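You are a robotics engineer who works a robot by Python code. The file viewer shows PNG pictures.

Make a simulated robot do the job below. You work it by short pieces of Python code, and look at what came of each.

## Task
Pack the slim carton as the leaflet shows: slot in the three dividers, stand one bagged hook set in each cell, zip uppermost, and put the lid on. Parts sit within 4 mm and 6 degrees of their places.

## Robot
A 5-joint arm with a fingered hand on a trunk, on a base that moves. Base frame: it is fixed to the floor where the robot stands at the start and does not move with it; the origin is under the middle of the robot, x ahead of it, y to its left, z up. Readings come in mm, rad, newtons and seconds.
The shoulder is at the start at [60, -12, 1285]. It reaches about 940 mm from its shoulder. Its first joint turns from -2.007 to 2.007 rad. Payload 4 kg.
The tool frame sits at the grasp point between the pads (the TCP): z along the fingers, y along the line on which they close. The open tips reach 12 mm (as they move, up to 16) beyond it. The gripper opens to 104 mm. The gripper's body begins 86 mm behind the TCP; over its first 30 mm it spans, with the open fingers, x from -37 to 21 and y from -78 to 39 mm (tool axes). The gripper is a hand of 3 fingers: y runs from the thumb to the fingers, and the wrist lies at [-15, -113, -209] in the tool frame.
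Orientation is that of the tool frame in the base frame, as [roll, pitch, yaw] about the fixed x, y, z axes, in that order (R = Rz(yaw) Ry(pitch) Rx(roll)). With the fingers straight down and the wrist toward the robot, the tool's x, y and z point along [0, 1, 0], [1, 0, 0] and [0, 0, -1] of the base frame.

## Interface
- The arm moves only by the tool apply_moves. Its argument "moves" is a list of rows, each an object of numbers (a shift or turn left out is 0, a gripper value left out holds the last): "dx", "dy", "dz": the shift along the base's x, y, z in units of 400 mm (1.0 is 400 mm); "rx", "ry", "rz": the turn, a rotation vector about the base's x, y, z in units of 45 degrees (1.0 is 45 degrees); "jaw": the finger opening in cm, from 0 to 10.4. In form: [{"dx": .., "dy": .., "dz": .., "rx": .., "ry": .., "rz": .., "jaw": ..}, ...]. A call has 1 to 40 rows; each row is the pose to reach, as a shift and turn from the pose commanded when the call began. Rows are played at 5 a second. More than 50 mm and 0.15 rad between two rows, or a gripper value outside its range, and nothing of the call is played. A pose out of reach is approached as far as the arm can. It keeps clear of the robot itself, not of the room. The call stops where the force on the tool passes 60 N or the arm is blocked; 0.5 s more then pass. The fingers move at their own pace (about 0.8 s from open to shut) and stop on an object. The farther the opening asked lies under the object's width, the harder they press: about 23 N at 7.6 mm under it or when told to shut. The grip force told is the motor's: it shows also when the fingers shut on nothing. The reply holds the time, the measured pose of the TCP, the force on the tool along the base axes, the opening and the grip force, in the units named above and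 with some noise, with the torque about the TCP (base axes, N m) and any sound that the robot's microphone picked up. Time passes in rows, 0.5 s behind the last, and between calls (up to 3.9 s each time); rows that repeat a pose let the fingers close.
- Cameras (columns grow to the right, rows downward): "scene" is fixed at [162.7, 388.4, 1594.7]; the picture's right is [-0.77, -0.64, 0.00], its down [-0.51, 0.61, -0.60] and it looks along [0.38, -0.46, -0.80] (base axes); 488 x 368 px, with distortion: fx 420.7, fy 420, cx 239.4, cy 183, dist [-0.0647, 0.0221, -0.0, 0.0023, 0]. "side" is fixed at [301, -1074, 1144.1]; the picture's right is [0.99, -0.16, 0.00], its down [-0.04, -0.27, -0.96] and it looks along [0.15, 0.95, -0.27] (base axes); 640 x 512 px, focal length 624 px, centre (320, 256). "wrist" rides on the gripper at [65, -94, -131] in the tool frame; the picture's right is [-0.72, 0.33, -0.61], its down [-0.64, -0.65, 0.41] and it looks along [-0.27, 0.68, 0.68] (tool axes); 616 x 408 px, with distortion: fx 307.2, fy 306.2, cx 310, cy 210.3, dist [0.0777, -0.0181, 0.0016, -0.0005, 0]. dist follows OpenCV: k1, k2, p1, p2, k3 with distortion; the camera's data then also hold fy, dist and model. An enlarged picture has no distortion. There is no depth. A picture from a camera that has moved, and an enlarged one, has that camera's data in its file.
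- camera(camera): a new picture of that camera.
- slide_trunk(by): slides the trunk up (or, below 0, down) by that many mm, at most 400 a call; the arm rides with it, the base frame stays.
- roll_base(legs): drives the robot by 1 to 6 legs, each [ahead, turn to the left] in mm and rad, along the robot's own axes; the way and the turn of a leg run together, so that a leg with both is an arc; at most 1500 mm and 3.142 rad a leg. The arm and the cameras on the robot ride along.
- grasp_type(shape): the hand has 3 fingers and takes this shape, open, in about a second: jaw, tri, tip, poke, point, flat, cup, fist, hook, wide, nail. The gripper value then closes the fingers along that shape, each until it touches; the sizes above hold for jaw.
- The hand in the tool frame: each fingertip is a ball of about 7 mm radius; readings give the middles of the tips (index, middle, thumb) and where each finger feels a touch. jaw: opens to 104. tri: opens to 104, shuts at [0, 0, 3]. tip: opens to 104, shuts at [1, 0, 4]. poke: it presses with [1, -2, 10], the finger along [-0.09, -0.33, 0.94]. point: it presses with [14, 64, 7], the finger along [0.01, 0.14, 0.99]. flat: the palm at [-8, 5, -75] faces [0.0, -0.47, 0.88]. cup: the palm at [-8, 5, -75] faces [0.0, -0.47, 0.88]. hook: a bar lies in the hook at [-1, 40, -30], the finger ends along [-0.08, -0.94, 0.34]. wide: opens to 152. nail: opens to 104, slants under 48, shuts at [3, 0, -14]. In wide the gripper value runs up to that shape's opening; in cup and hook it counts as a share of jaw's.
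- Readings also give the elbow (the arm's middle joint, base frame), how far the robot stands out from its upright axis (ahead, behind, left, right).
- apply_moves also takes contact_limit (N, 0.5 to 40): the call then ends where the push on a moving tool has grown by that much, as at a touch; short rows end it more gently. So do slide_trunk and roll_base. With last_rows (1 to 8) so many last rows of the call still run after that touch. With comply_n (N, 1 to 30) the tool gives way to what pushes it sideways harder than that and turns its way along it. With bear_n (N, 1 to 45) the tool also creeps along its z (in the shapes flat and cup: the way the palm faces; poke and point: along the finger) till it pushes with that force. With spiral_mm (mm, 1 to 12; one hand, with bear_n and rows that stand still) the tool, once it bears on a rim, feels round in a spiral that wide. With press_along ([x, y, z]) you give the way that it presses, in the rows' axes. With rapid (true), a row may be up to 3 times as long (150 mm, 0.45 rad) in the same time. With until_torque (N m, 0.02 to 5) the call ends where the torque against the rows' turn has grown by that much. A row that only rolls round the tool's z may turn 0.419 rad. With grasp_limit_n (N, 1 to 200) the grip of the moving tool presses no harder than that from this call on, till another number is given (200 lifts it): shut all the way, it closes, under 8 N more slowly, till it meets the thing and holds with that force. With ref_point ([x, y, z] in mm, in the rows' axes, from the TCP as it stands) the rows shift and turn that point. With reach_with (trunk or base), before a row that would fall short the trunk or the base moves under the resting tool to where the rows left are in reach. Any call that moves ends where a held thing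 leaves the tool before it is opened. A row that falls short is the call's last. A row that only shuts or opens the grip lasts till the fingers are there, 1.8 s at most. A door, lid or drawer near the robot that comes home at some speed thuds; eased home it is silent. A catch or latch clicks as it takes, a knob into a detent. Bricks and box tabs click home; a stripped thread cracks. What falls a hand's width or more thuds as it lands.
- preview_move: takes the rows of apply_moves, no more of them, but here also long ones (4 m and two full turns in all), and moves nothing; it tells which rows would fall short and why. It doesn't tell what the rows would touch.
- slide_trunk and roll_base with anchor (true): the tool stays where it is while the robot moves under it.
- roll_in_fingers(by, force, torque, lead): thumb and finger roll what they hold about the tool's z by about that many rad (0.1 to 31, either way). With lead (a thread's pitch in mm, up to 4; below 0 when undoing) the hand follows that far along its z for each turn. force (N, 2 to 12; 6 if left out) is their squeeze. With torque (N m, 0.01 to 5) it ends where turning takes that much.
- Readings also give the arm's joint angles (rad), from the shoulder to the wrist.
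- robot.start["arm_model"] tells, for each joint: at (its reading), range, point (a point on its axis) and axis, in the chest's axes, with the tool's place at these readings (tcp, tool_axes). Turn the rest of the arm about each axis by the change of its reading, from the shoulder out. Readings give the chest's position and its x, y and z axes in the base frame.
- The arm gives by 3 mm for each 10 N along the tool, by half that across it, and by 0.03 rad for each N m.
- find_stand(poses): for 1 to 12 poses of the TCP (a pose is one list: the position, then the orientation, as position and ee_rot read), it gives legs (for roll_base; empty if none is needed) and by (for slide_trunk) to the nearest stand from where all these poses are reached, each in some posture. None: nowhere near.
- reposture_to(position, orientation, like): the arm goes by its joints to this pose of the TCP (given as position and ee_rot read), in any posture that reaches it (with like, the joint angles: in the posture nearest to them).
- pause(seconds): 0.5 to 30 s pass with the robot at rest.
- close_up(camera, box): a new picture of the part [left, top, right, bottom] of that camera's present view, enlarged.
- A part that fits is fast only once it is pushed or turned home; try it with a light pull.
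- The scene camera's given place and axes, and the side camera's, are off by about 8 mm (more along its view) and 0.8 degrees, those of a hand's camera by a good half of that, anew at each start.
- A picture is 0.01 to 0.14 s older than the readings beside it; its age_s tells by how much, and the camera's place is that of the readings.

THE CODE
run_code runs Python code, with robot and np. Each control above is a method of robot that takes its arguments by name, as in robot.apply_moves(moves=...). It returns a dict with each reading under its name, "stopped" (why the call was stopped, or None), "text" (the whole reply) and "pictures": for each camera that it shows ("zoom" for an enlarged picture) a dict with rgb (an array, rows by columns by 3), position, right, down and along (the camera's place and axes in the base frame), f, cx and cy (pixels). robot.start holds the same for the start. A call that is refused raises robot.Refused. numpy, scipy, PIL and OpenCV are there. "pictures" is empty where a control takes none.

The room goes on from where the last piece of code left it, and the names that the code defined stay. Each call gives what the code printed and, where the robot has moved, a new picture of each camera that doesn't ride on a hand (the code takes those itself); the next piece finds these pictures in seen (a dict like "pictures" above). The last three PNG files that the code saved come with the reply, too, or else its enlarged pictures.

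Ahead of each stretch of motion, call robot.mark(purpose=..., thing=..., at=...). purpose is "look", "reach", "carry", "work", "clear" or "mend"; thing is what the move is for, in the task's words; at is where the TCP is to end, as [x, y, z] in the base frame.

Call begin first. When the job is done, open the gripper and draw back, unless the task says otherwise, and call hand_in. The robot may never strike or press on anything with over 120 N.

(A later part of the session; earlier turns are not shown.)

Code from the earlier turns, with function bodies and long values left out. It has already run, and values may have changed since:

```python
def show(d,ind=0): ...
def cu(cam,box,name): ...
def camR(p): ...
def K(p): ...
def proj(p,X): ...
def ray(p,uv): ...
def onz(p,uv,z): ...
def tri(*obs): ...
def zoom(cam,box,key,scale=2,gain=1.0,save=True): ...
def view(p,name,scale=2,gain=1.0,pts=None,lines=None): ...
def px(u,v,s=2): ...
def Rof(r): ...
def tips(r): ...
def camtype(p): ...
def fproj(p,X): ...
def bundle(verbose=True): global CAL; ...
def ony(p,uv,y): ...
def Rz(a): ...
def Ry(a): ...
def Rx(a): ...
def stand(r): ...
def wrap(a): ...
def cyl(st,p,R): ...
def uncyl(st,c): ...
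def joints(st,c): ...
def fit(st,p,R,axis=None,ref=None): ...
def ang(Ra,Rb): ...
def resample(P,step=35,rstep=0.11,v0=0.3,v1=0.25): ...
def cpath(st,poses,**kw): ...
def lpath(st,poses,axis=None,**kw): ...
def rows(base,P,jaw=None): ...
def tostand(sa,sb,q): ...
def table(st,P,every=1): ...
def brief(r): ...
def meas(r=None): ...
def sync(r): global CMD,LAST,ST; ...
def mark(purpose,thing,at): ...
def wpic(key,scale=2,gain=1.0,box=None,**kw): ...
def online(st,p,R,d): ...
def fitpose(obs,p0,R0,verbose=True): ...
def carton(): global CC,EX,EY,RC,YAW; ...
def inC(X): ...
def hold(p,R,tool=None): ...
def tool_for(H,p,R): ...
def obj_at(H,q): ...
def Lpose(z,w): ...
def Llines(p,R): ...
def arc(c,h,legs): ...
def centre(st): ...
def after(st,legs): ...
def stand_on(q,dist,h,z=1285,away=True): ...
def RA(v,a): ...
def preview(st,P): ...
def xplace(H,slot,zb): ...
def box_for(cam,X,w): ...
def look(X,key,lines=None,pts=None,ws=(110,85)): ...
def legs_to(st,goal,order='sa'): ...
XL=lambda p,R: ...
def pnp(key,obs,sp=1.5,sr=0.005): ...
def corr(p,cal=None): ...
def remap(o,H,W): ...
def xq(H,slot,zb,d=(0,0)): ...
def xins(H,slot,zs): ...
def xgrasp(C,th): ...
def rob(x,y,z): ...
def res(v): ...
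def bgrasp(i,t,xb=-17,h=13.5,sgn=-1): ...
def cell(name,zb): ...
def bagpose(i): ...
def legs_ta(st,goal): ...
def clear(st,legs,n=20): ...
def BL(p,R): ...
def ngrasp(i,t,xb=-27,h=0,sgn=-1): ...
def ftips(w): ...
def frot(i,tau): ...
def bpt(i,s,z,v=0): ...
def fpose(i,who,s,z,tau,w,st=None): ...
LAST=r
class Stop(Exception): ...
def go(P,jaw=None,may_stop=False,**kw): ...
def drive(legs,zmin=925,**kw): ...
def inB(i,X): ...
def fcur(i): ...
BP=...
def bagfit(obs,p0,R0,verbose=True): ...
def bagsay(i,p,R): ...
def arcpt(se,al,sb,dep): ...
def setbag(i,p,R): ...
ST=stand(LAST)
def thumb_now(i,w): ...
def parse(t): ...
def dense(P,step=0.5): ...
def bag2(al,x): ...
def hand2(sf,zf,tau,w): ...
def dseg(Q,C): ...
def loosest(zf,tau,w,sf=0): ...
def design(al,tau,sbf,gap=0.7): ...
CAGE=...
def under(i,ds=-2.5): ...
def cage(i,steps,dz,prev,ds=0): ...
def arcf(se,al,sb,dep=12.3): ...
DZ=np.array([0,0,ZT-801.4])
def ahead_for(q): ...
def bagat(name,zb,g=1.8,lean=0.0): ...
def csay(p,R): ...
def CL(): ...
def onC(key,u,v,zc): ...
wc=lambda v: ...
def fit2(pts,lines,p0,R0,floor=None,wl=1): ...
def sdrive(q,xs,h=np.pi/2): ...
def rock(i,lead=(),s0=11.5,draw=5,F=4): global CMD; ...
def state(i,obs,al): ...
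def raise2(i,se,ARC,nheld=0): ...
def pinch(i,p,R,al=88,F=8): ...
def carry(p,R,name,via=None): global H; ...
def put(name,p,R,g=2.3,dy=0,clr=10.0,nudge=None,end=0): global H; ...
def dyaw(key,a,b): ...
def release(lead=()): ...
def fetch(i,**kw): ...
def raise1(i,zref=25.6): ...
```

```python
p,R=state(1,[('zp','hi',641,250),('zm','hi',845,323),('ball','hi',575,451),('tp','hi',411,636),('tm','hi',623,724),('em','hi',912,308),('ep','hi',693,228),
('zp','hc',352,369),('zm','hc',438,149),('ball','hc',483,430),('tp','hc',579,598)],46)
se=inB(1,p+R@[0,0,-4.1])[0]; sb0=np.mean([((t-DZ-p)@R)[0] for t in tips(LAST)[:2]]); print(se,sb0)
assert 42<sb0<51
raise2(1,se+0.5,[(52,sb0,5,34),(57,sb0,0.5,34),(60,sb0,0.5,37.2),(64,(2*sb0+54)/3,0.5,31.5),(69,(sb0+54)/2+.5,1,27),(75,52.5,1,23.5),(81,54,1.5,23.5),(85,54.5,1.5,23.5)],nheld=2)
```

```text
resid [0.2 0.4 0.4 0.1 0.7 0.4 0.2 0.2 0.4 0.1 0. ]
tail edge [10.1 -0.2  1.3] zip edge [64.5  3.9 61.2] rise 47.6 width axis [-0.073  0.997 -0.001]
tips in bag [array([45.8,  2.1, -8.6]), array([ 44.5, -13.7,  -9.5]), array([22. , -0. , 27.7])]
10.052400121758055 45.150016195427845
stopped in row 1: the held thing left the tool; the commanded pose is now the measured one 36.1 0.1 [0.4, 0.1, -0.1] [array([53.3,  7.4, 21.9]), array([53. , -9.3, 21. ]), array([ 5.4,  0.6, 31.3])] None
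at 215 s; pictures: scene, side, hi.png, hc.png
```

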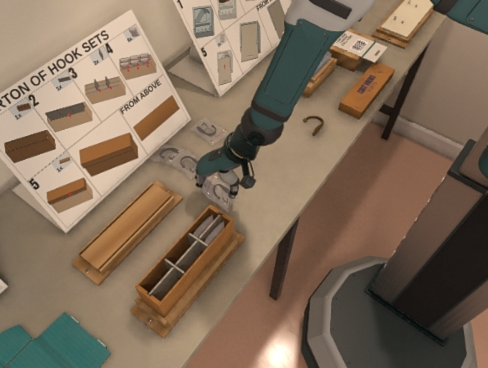

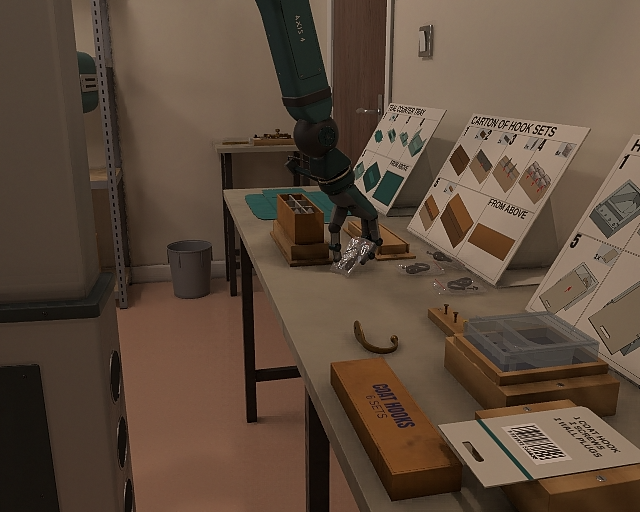

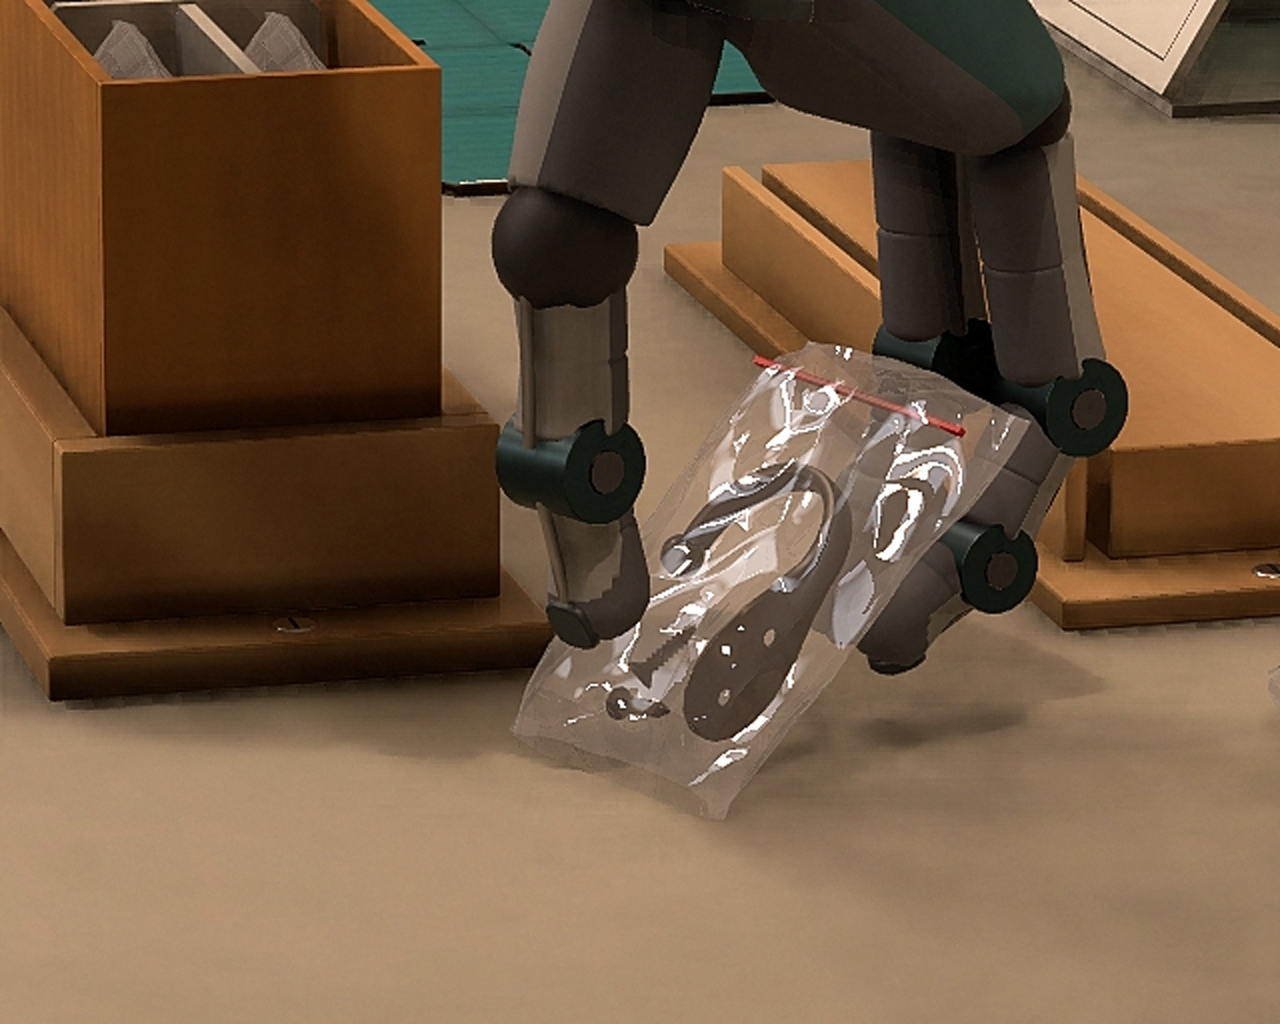

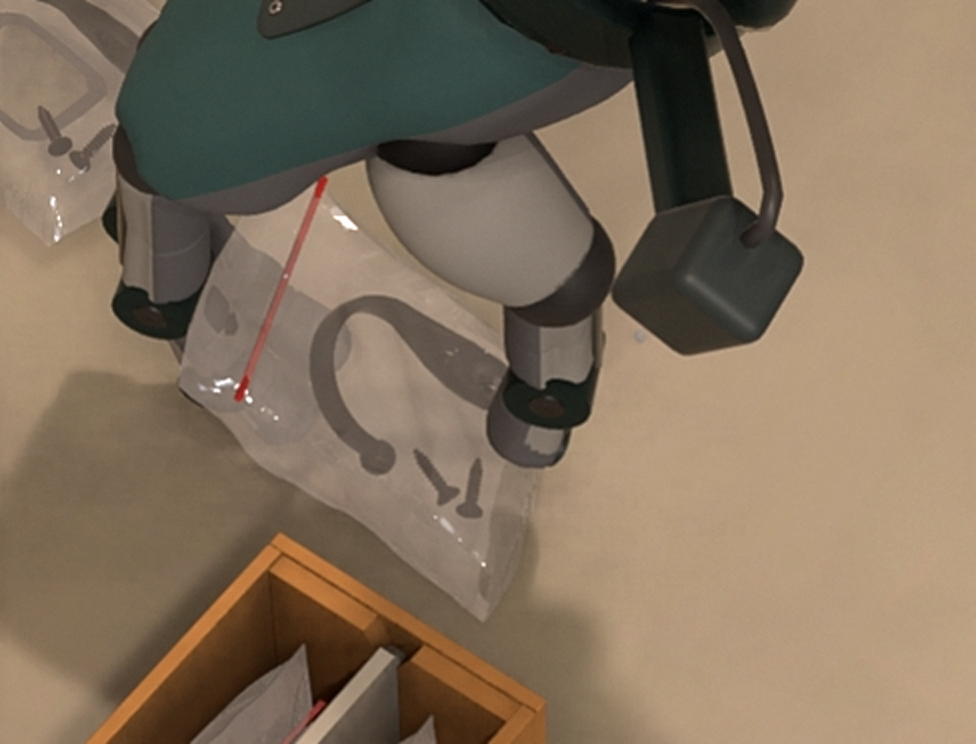

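```python
p,R=state(1,[('zp','hi',755,359),('zm','hi',963,432),('ball','hi',682,554),('tp','hi',510,731),('tm','hi',722,820),('em','hi',1031,421),('ep','hi',806,342),
('zp','hc',239,399),('zm','hc',323,178),('ball','hc',377,456),('tp','hc',486,620)],46)
se=inB(1,p+R@[0,0,-4.1])[0]; sb0=np.mean([((t-DZ-p)@R)[0] for t in tips(LAST)[:2]]); print(se,sb0)
assert 42<sb0<51
raise2(1,se+0.5,[(49,sb0+.5,6.5,30.5),(55,sb0+2,3.5,27),(62,50,1.5,23.5),(69,52,1,23.5),(76,53.5,1,23.5),(81,54,1.5,23.5),(85,54.5,1.5,23.5)])
```

```text
resid [0.3 0.3 0.3 0.3 0.4 0.3 0.5 0.3 0.5 0.4 0.2]
tail edge [ 8.7 -0.8  1.4] zip edge [67.   4.2 57.5] rise 43.8 width axis [-0.083  0.997 -0.002]
tips in bag [array([48.2,  4.5, -9.6]), array([ 46.4, -12.1,  -9.1]), array([19.8,  1.6, 30.6])]
8.67342013824966 47.31266616094645
None 22.1 0.1 [-0.5, -0.1, 0.0] [array([25.5,  7.5, 54.6]), array([25.4, -9.3, 55. ]), array([-10.1,   2.2,  56.7])] None
at 217 s; pictures: scene, side, hi.png, hc.png
```

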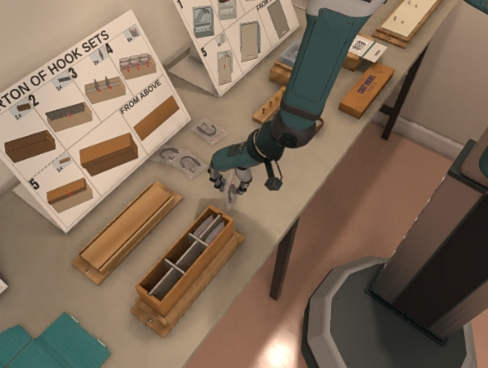

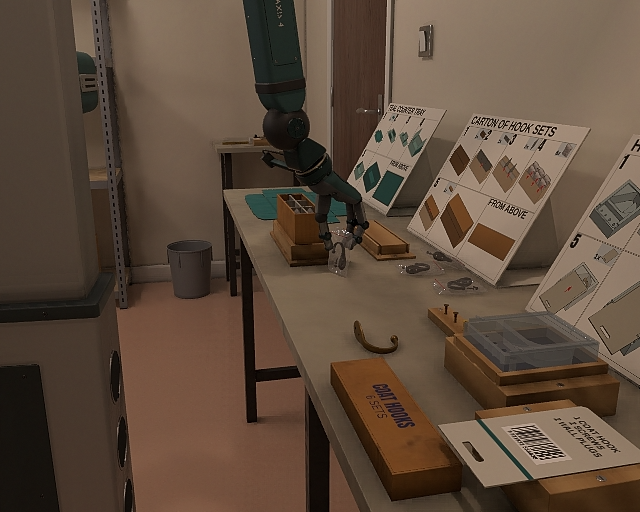

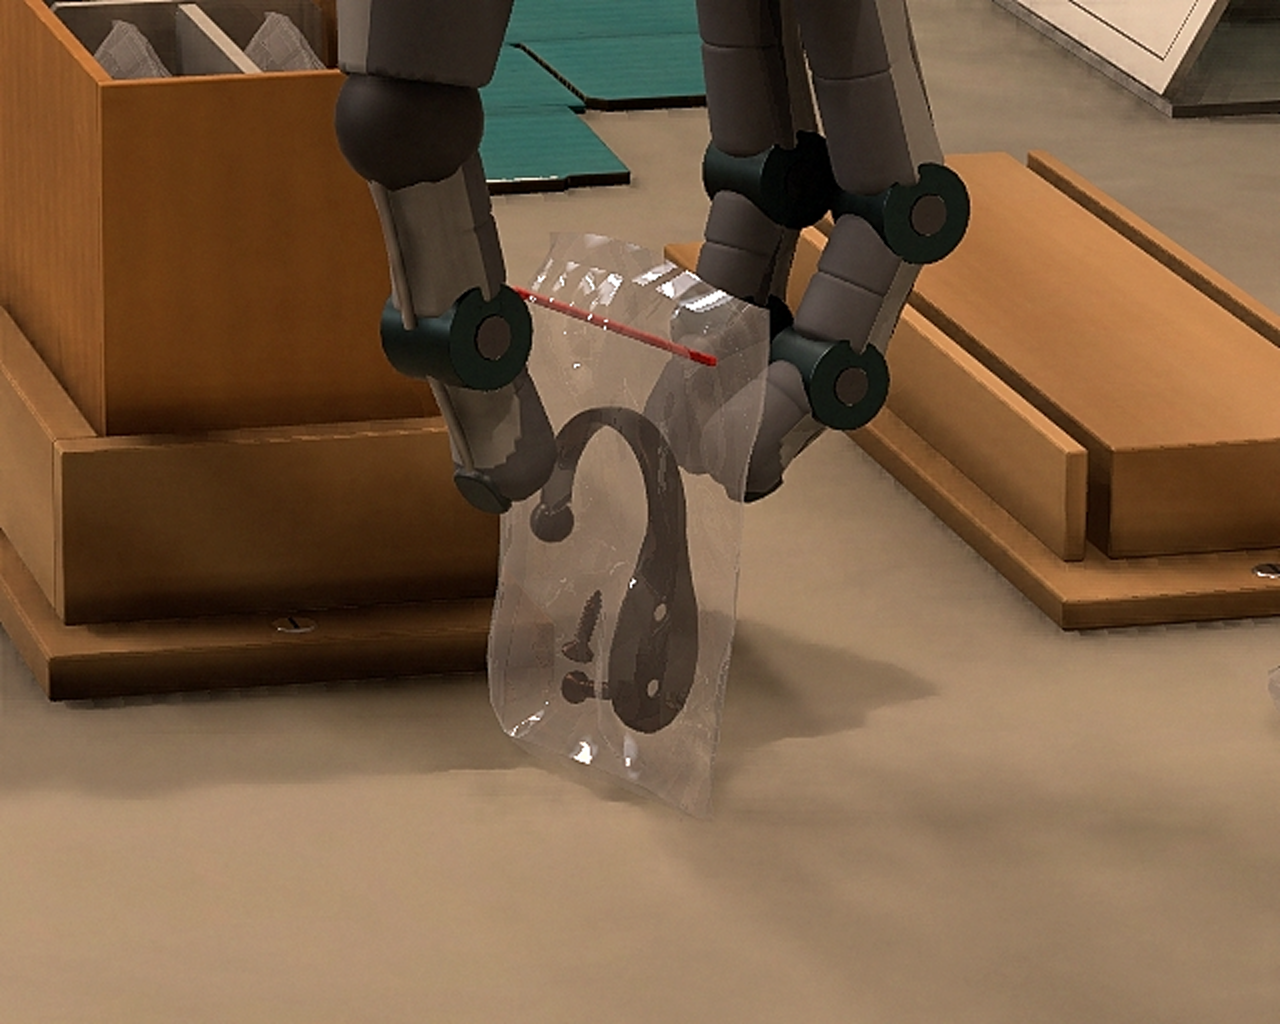

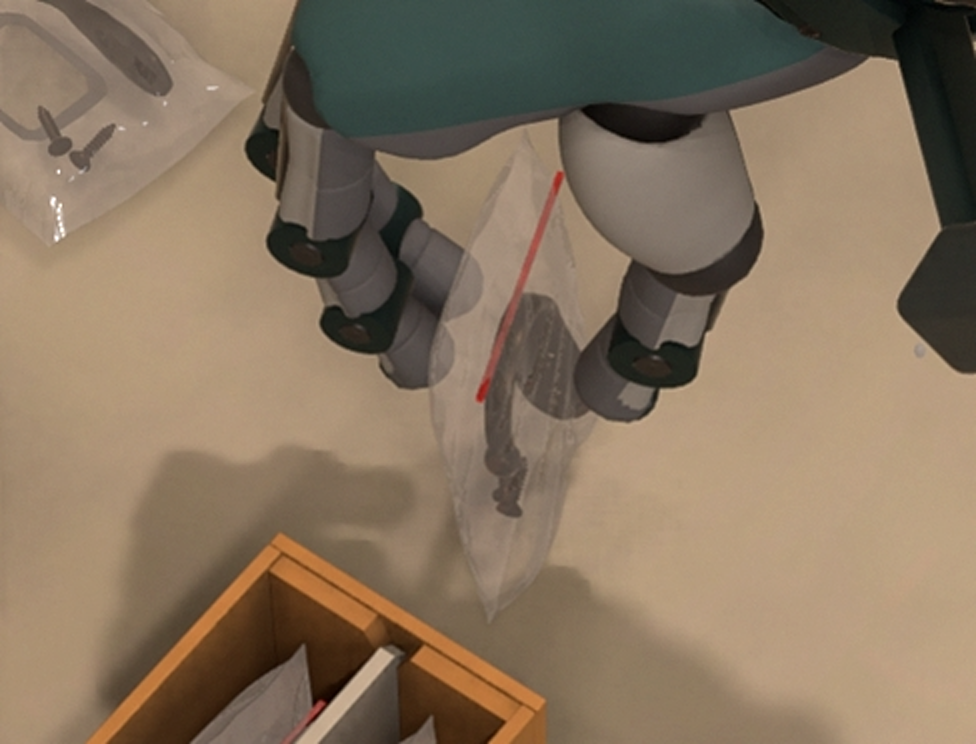

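```python
p,R=state(1,[('zm','hi',716,362),('ball','hi',552,521),('tm','hi',710,820),('em','hi',769,310),('ep','hi',552,233),
('zp','hc',481,400),('zm','hc',560,174),('ball','hc',504,456),('tp','hc',490,623),('em','hc',528,130)],84)
JW=23.5
pinch(1,p,R,al=87)
```

```text
resid [0.4 0.3 0.2 0.2 0.3 0.2 0.3 0.8 0.3 0.9]
tail edge [ 7.4 -0.5  1.8] zip edge [16.3  0.7 82.3] rise 83.6 width axis [-0.066  0.998 -0.007]
tips in bag [array([56.7,  6.4, -7.1]), array([ 56.8, -10.4,  -5.8]), array([54.8,  3.4, 28.8])]
shift -1.4
None 14.8 8.4 [0.3, -0.8, 0.4] [[7.0, 10.2, 4.3], [-10.5, 10.6, 3.2], [-0.7, -8.9, 3.5]]
at 218 s; pictures: scene, side, hi.png, hc.png
```

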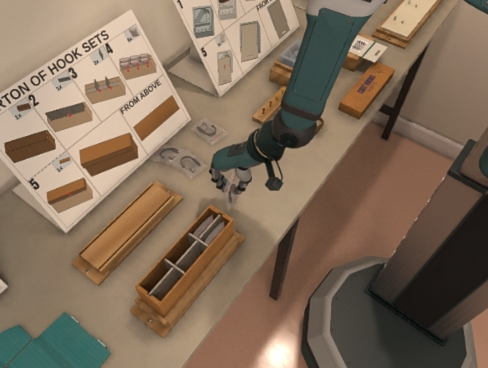

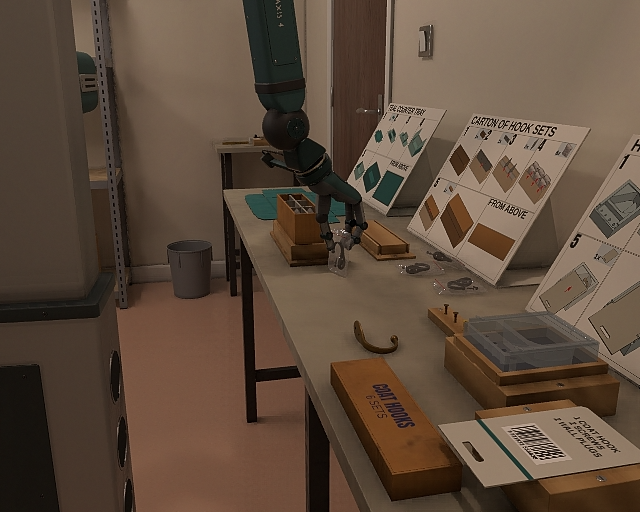

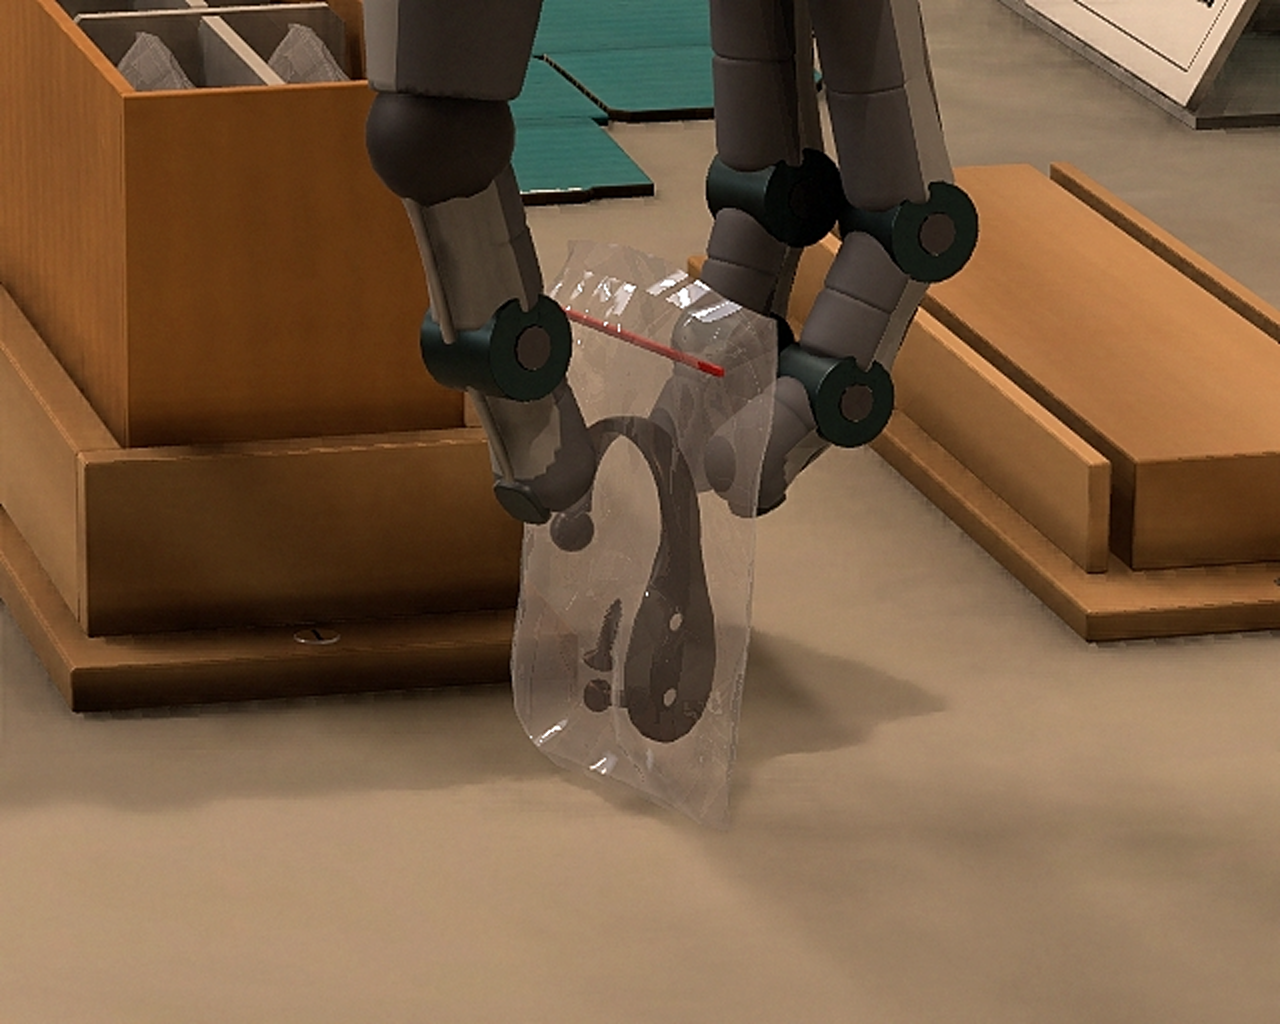

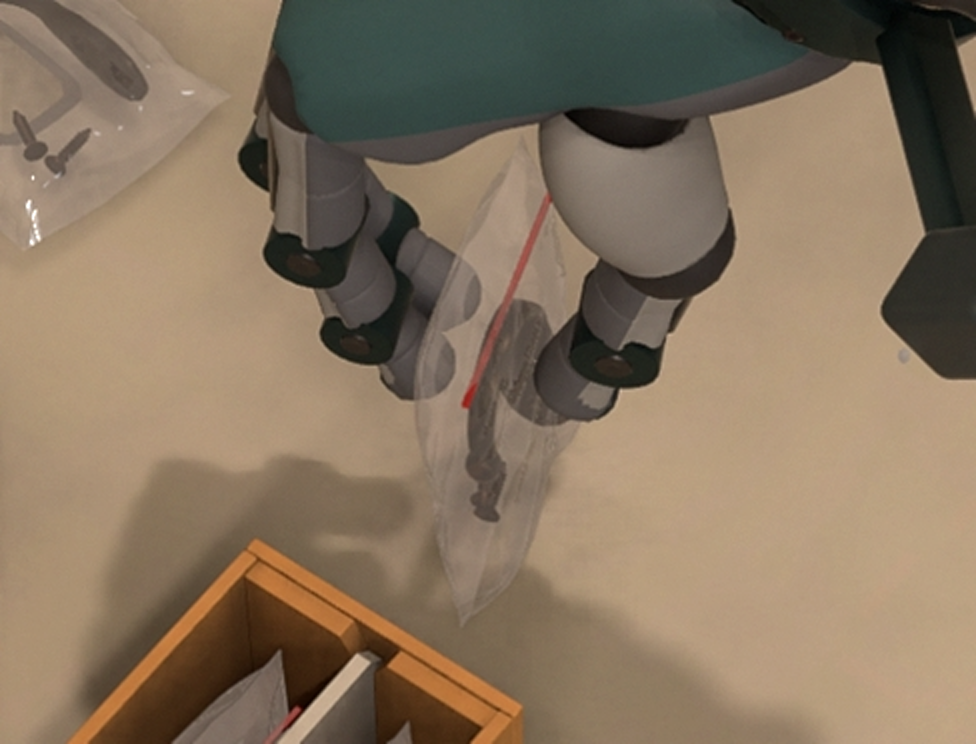

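```python
p,R=state(1,[('zm','hi',724,373),('ball','hi',572,530),('tm','hi',727,831),('em','hi',777,320),('ep','hi',569,241),
('zp','hc',466,407),('ball','hc',484,464),('tp','hc',462,626),('em','hc',524,140)],86)
pb,Rb=carry(p,R,'fM')
```

```text
resid [0.7 0.5 0.2 0.3 0.3 0.2 0.5 0.5 1.6]
tail edge [ 7.3 -0.3  2.2] zip edge [13.9  0.4 82.9] rise 85.3 width axis [-0.032  0.999 -0.006]
tips in bag [array([53.7,  5.7, -4.2]), array([ 54.6, -10.1,  -5.2]), array([53.3,  0.5, 25.7])]
drive 344 [   0.05  311.24 1175.23    2.44    0.  ] (61, 198)
{'stopped': None, 'time': 223.1, 'position': [466.4, 182.2, 973.8], 'ee_rot': [3.083, 0.001, 1.614], 'force': [0.0, 0.0, -0.5], 'wrist_torque': [0.02, 0.04, -0.05], 'opening': 14.3, 'finger_force': 7.6, 'fingertips': [[5.7, 13.6, 3.7], [-11.5, 15.3, 3.4], [-0.7, -14.7, 3.3]], 'joint angles': [1.524, 0.682, 0.0, 2.372, 0.0, -0.614, -0.002], 'robot x, y, heading': [29.8, 90.4, 1.559], 'chest position': [31.1, 87.4, 1286.9]}
   {'touch': [[4.6, 9.2, 4.3], [-11.3, 9.9, 2.8], [1.2, -9.2, 2.3]], 'stops so far': 1}
stand [  31.394  147.4   1286.882    1.566] [286.0, 286.0, 326.0, 489.0]
tail mid in carton [13.7  4.3 20.9] zip mid [13.6  4.5 92.9] rot(about up, width, thick) [-0.1 -0.1  0.2]
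at 223 s; pictures: scene, side, hi.png, hc.png
```

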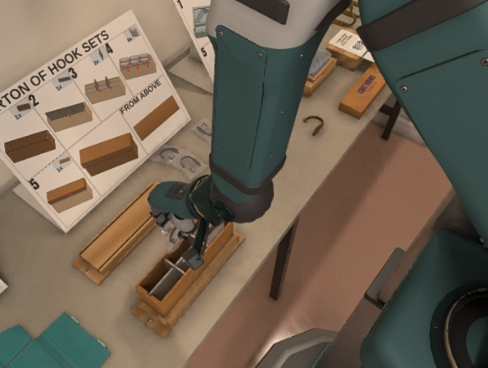

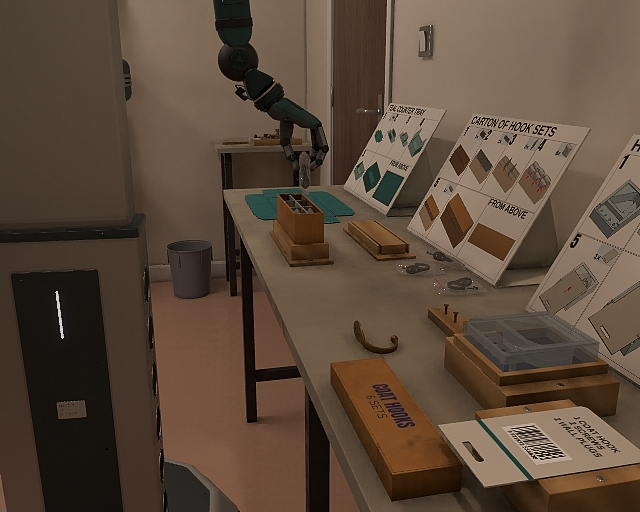

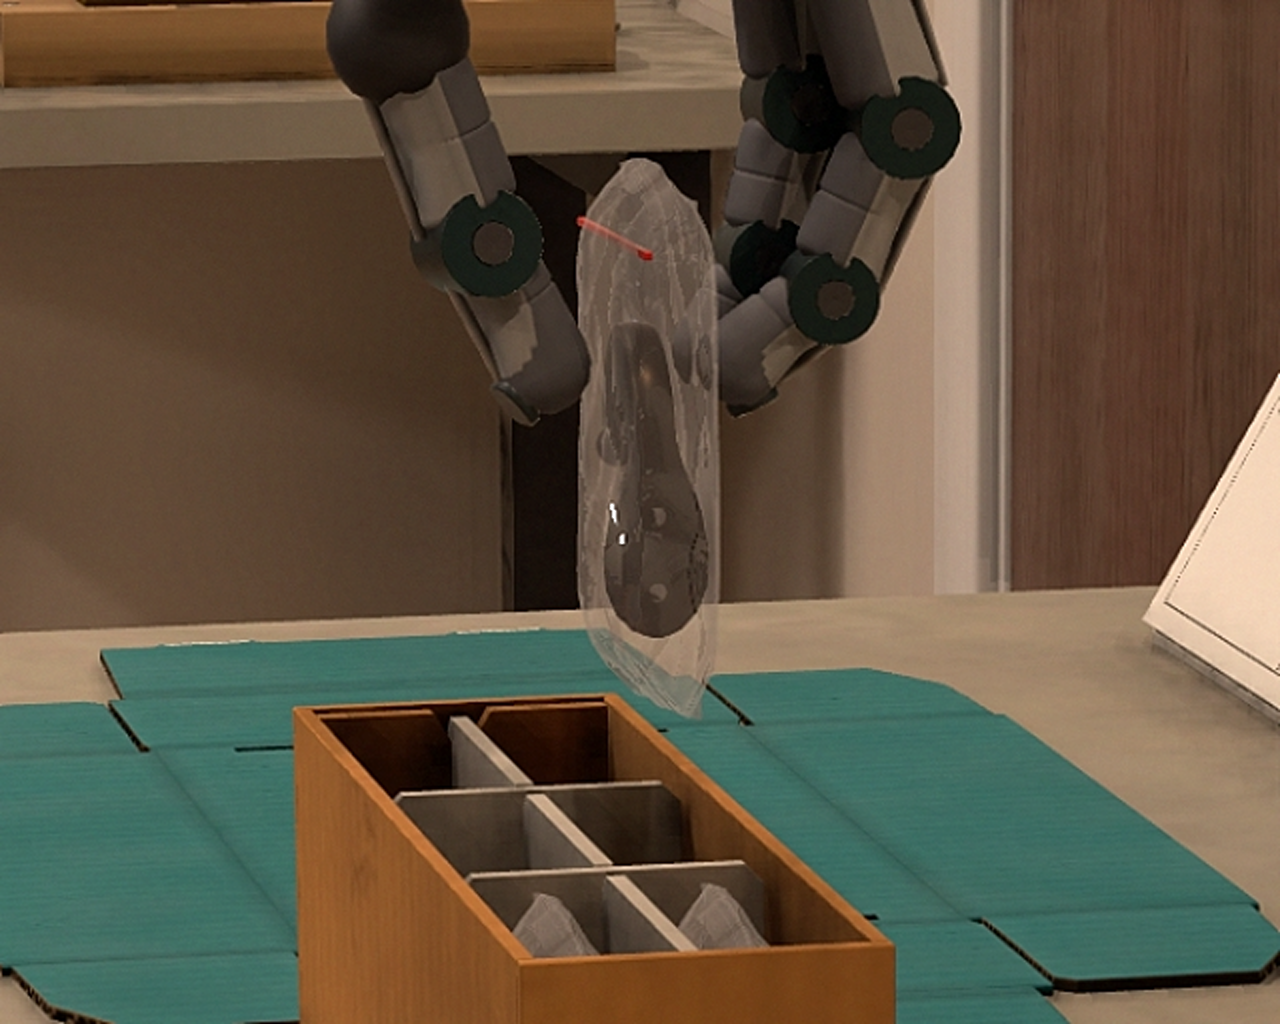

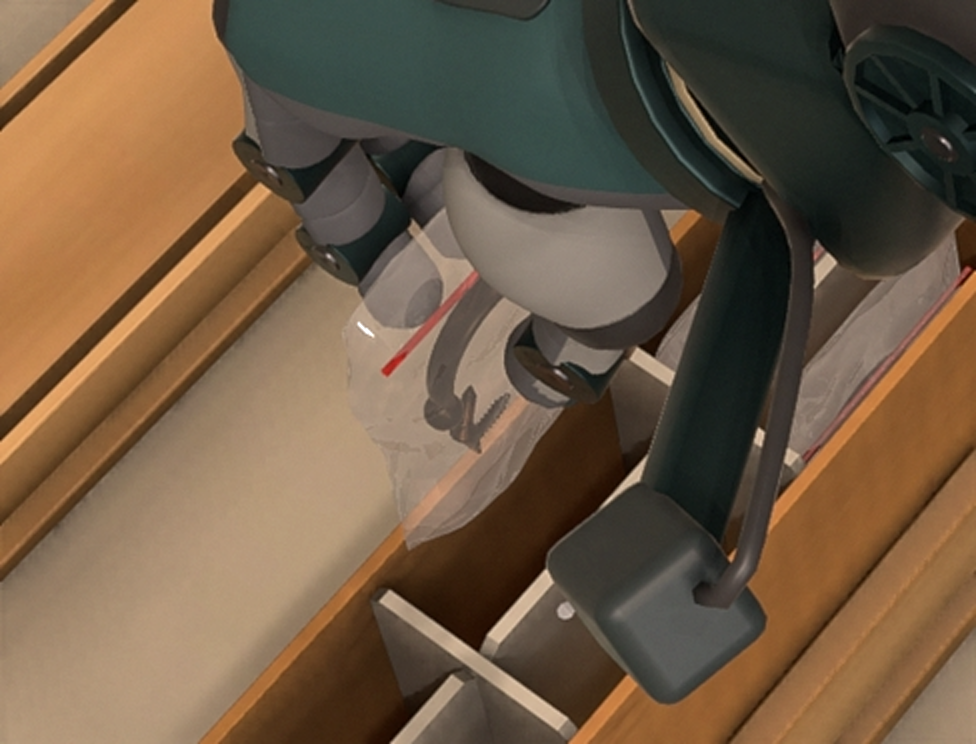

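```python
p,R=bagfit([('zp','hi',580,219),('zm','hi',650,257),('tm','hi',697,718),('ep','hi',626,160),('zp','hc',386,375),('ball','hc',442,412),('tp','hc',409,548)],pb,Rb)[:2]
csay(p,R)
pb,Rb,at,zb=put('fM',p,R,dy=0,nudge=[-2.5,-4.3,-5.6])
```

```text
resid [0.4 0.3 0.2 0.6 0.7 0.3 0.4]
tail mid in carton [11.3  2.7 19.7] zip mid [11.9  4.3 91.7] rot(about up, width, thick) [0.1 0.5 1.3]
yaw given up -1.7 depth -44.4
None [0.0, 0.1, 0.0] 14.3
tail mid in carton [ 13.2  -5.3 -44.9] zip mid [13.4 -5.1 27.1] rot(about up, width, thick) [-2.4  0.1  0.1]
at 227 s; pictures: scene, side, hi.png, hc.png
```

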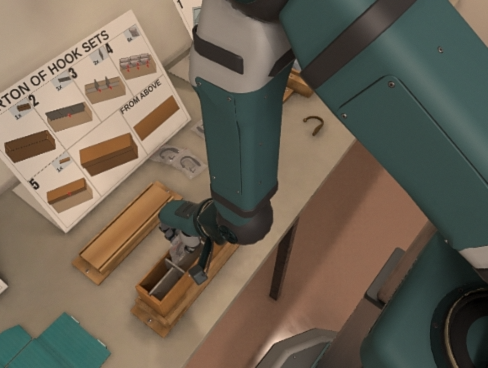

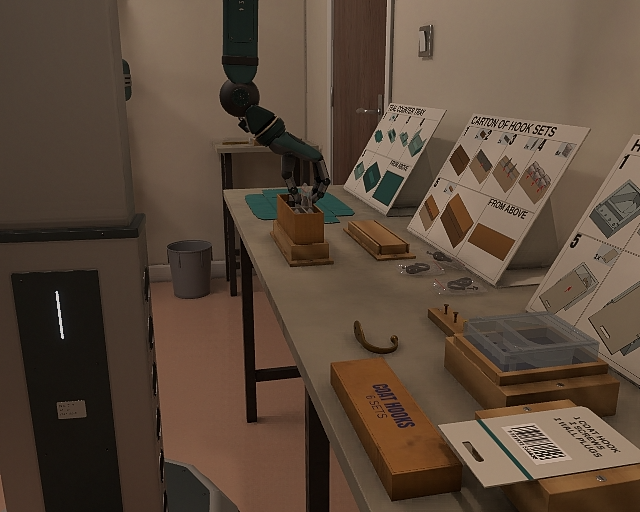

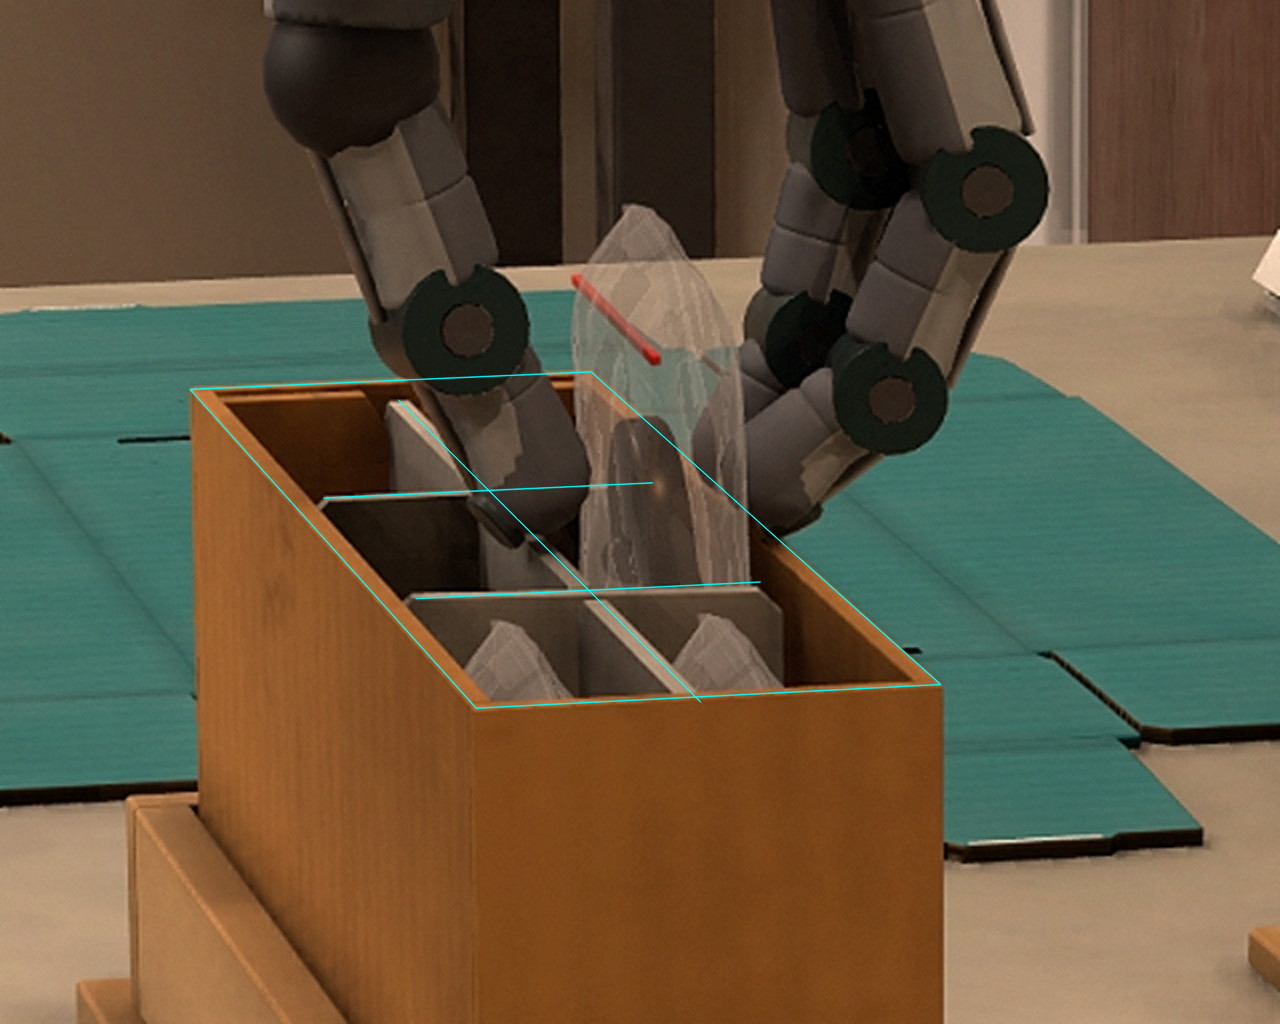

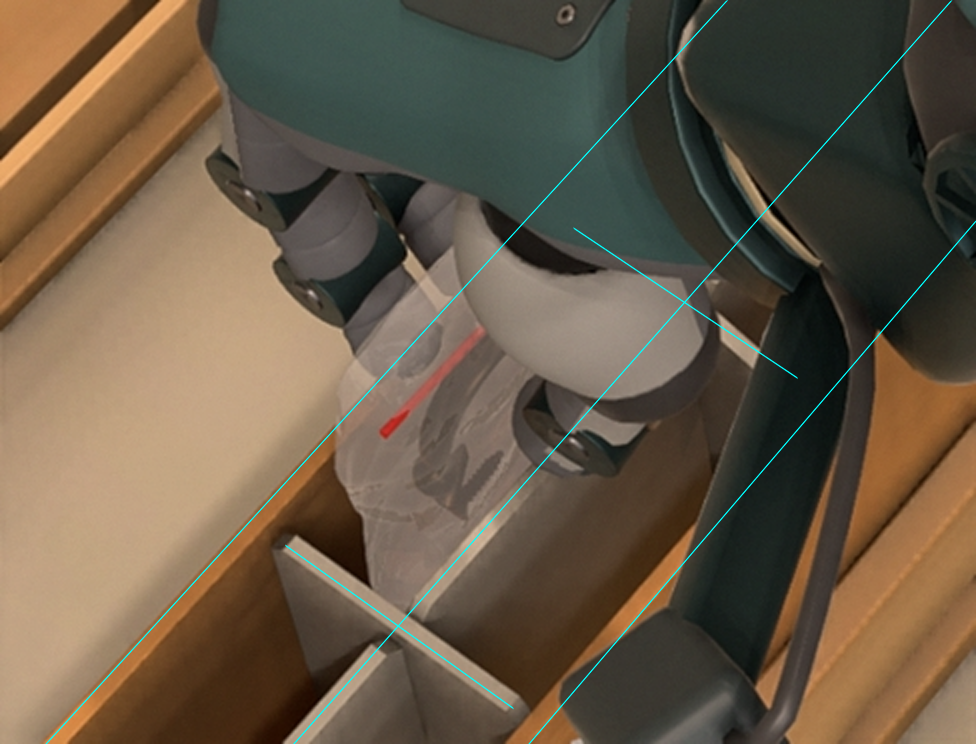

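```python
dyaw('hi',(412,595),(758,589))
p,R=fit2([('zp','hi',576,278),('zm','hi',657,361),('ep','hi',625,205),('zp','hc',384,435),('ball','hc',437,476),('ball','hi',624,556)],[('z','hc',482,331)],pb,Rb); csay(p,R)
print(onC('hi',704,613,-4.4),onC('hi',493,620,-4.3))
```

```text
[ 20.7 -37.4  -1.8] [-22.1 -30.9  -1.8] yaw -8.6 y at middle -34.2
res [-0.   0.2 -0.1 -0.1 -0.1 -0.1  0.1 -0.3 -0.1  0.2 -0.   0.2  0.2]
tail mid in carton [ 14.4  -4.2 -44.5] zip mid [12.2 -5.6 27.5] rot(about up, width, thick) [-0.4 -1.8 -1.2]
[ 13.626 -37.96   -4.4  ] [-12.931 -36.435  -4.3  ]
at 227 s; pictures: none, as the robot has not moved
```

```python
release([at(zb,-2.3)[:2]])
look(wc([0,-15,-8]),'h',ws=(70,85))
wpic('hw',2,1.5,box=[150,200,400,400])
```

```text
None [0.0, 0.3, -0.4] None
at 229 s; pictures: scene, side, hi.png, hc.png, hw.png
```

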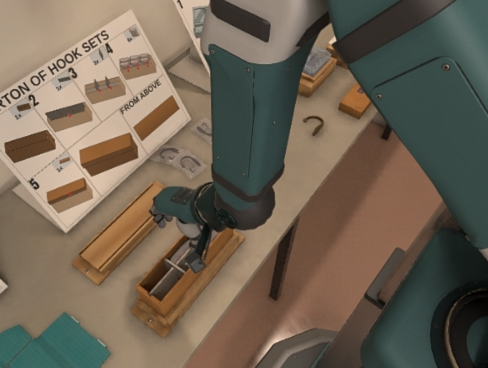

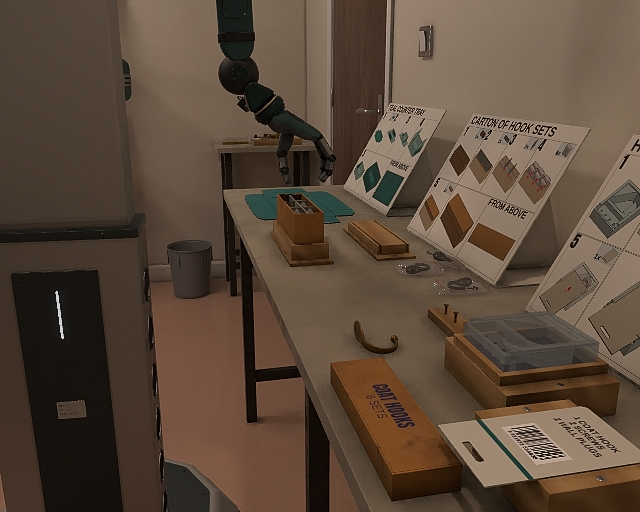

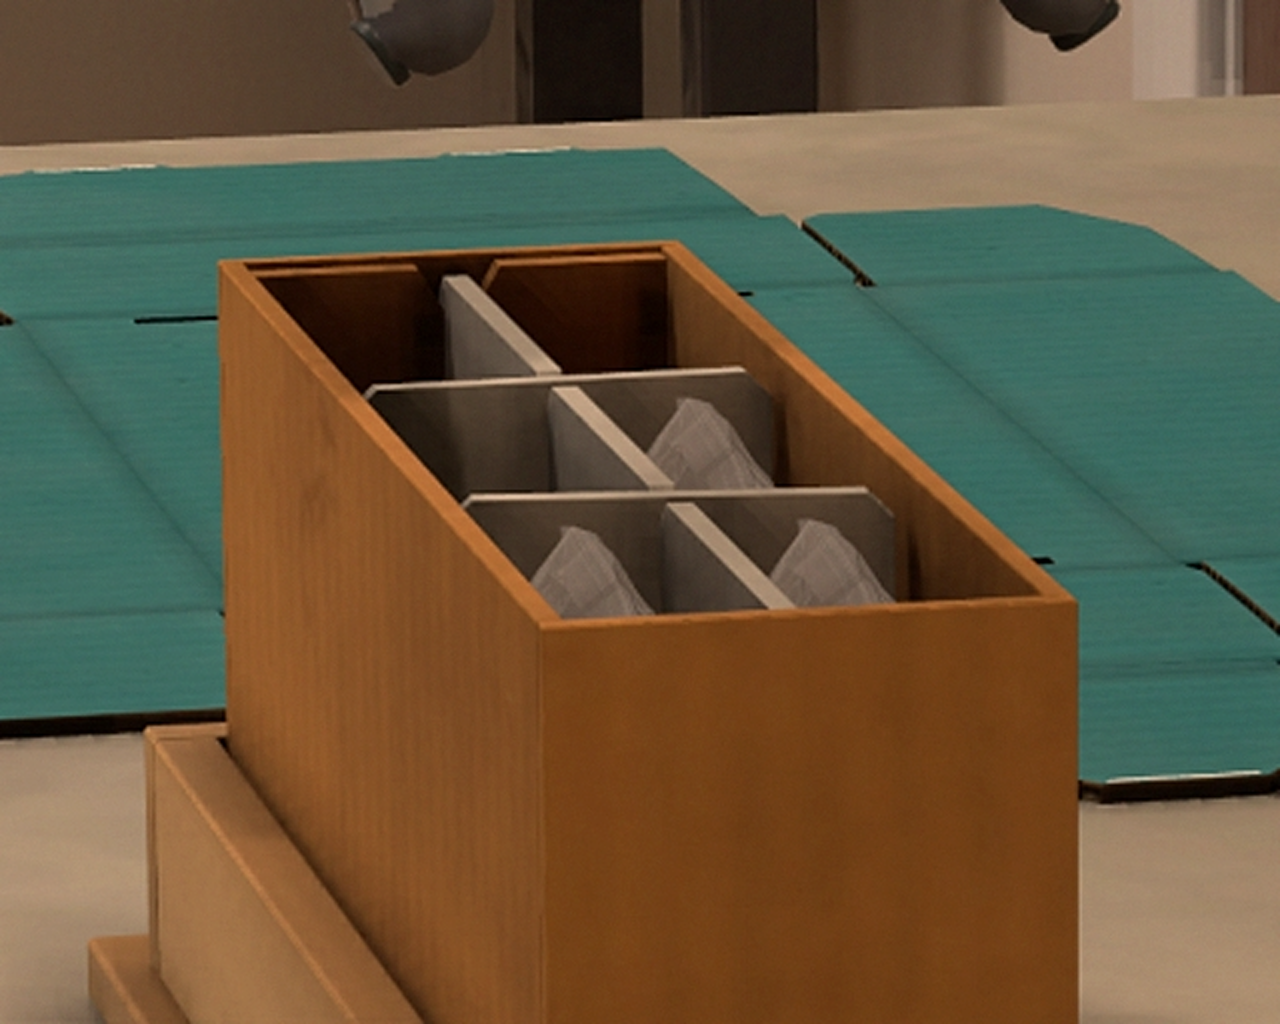

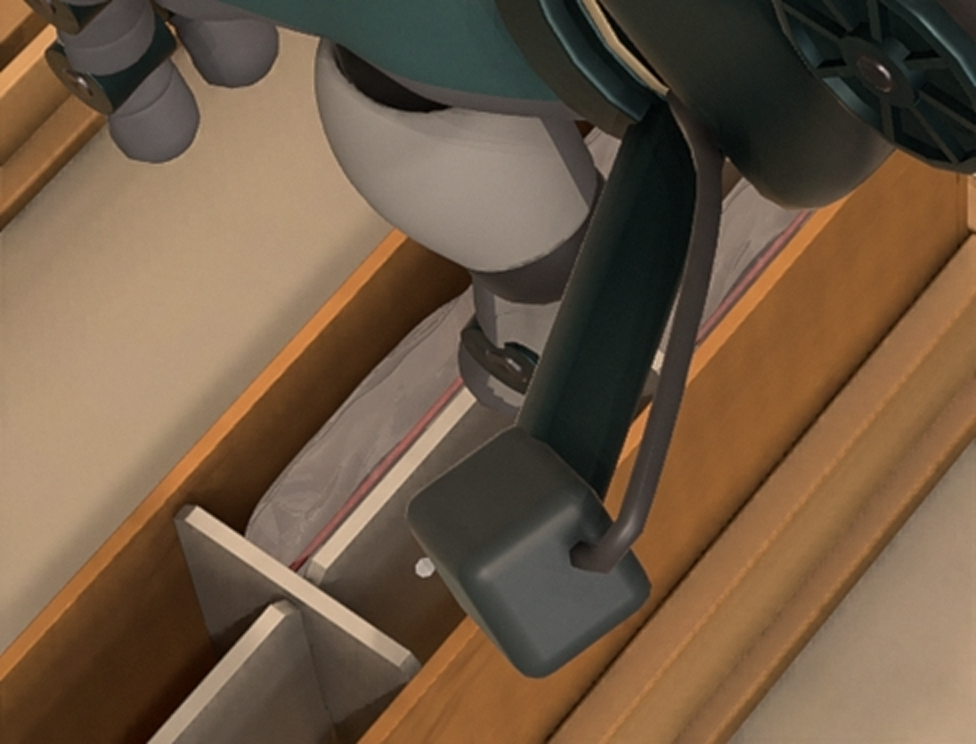

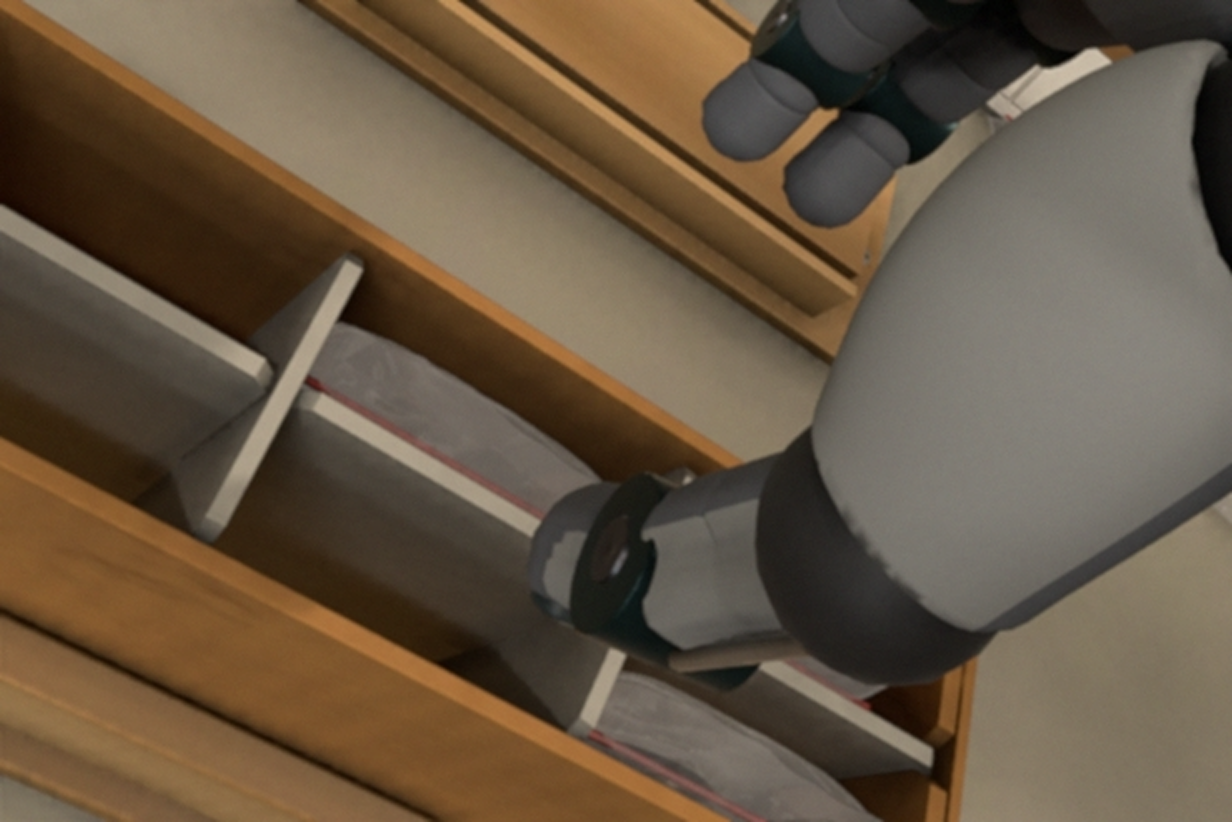

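```python
print(onC('hi',679,397,-4.3),onC('hi',800,519,-4.3),onC('hi',562,527,-4.3))
dyaw('hi',(374,386),(744,369)); dyaw('hi',(470,496),(865,491)); dyaw('hc',(193,511),(405,659))
look(np.array([680,-50,815.]),'h',ws=(110,75))
look(np.array([680,-15,815.]),'j',ws=(0,60))
```

```text
[13.58  31.185 -4.3  ] [ 12.899 -38.969  -4.3  ] [-13.21  -37.055  -4.3  ]
[21.7 33.3 -1.8] [-21.6  33.3  -1.8] yaw -0.1 y at middle 33.3
[ 20.5 -37.7  -1.8] [-22.1 -30.2  -1.8] yaw -10.0 y at middle -34.1
[21.6 33.5 -1.8] [-21.7  33.   -1.8] yaw 0.6 y at middle 33.3
at 229 s; pictures: hi.png, hc.png, jc.png
```

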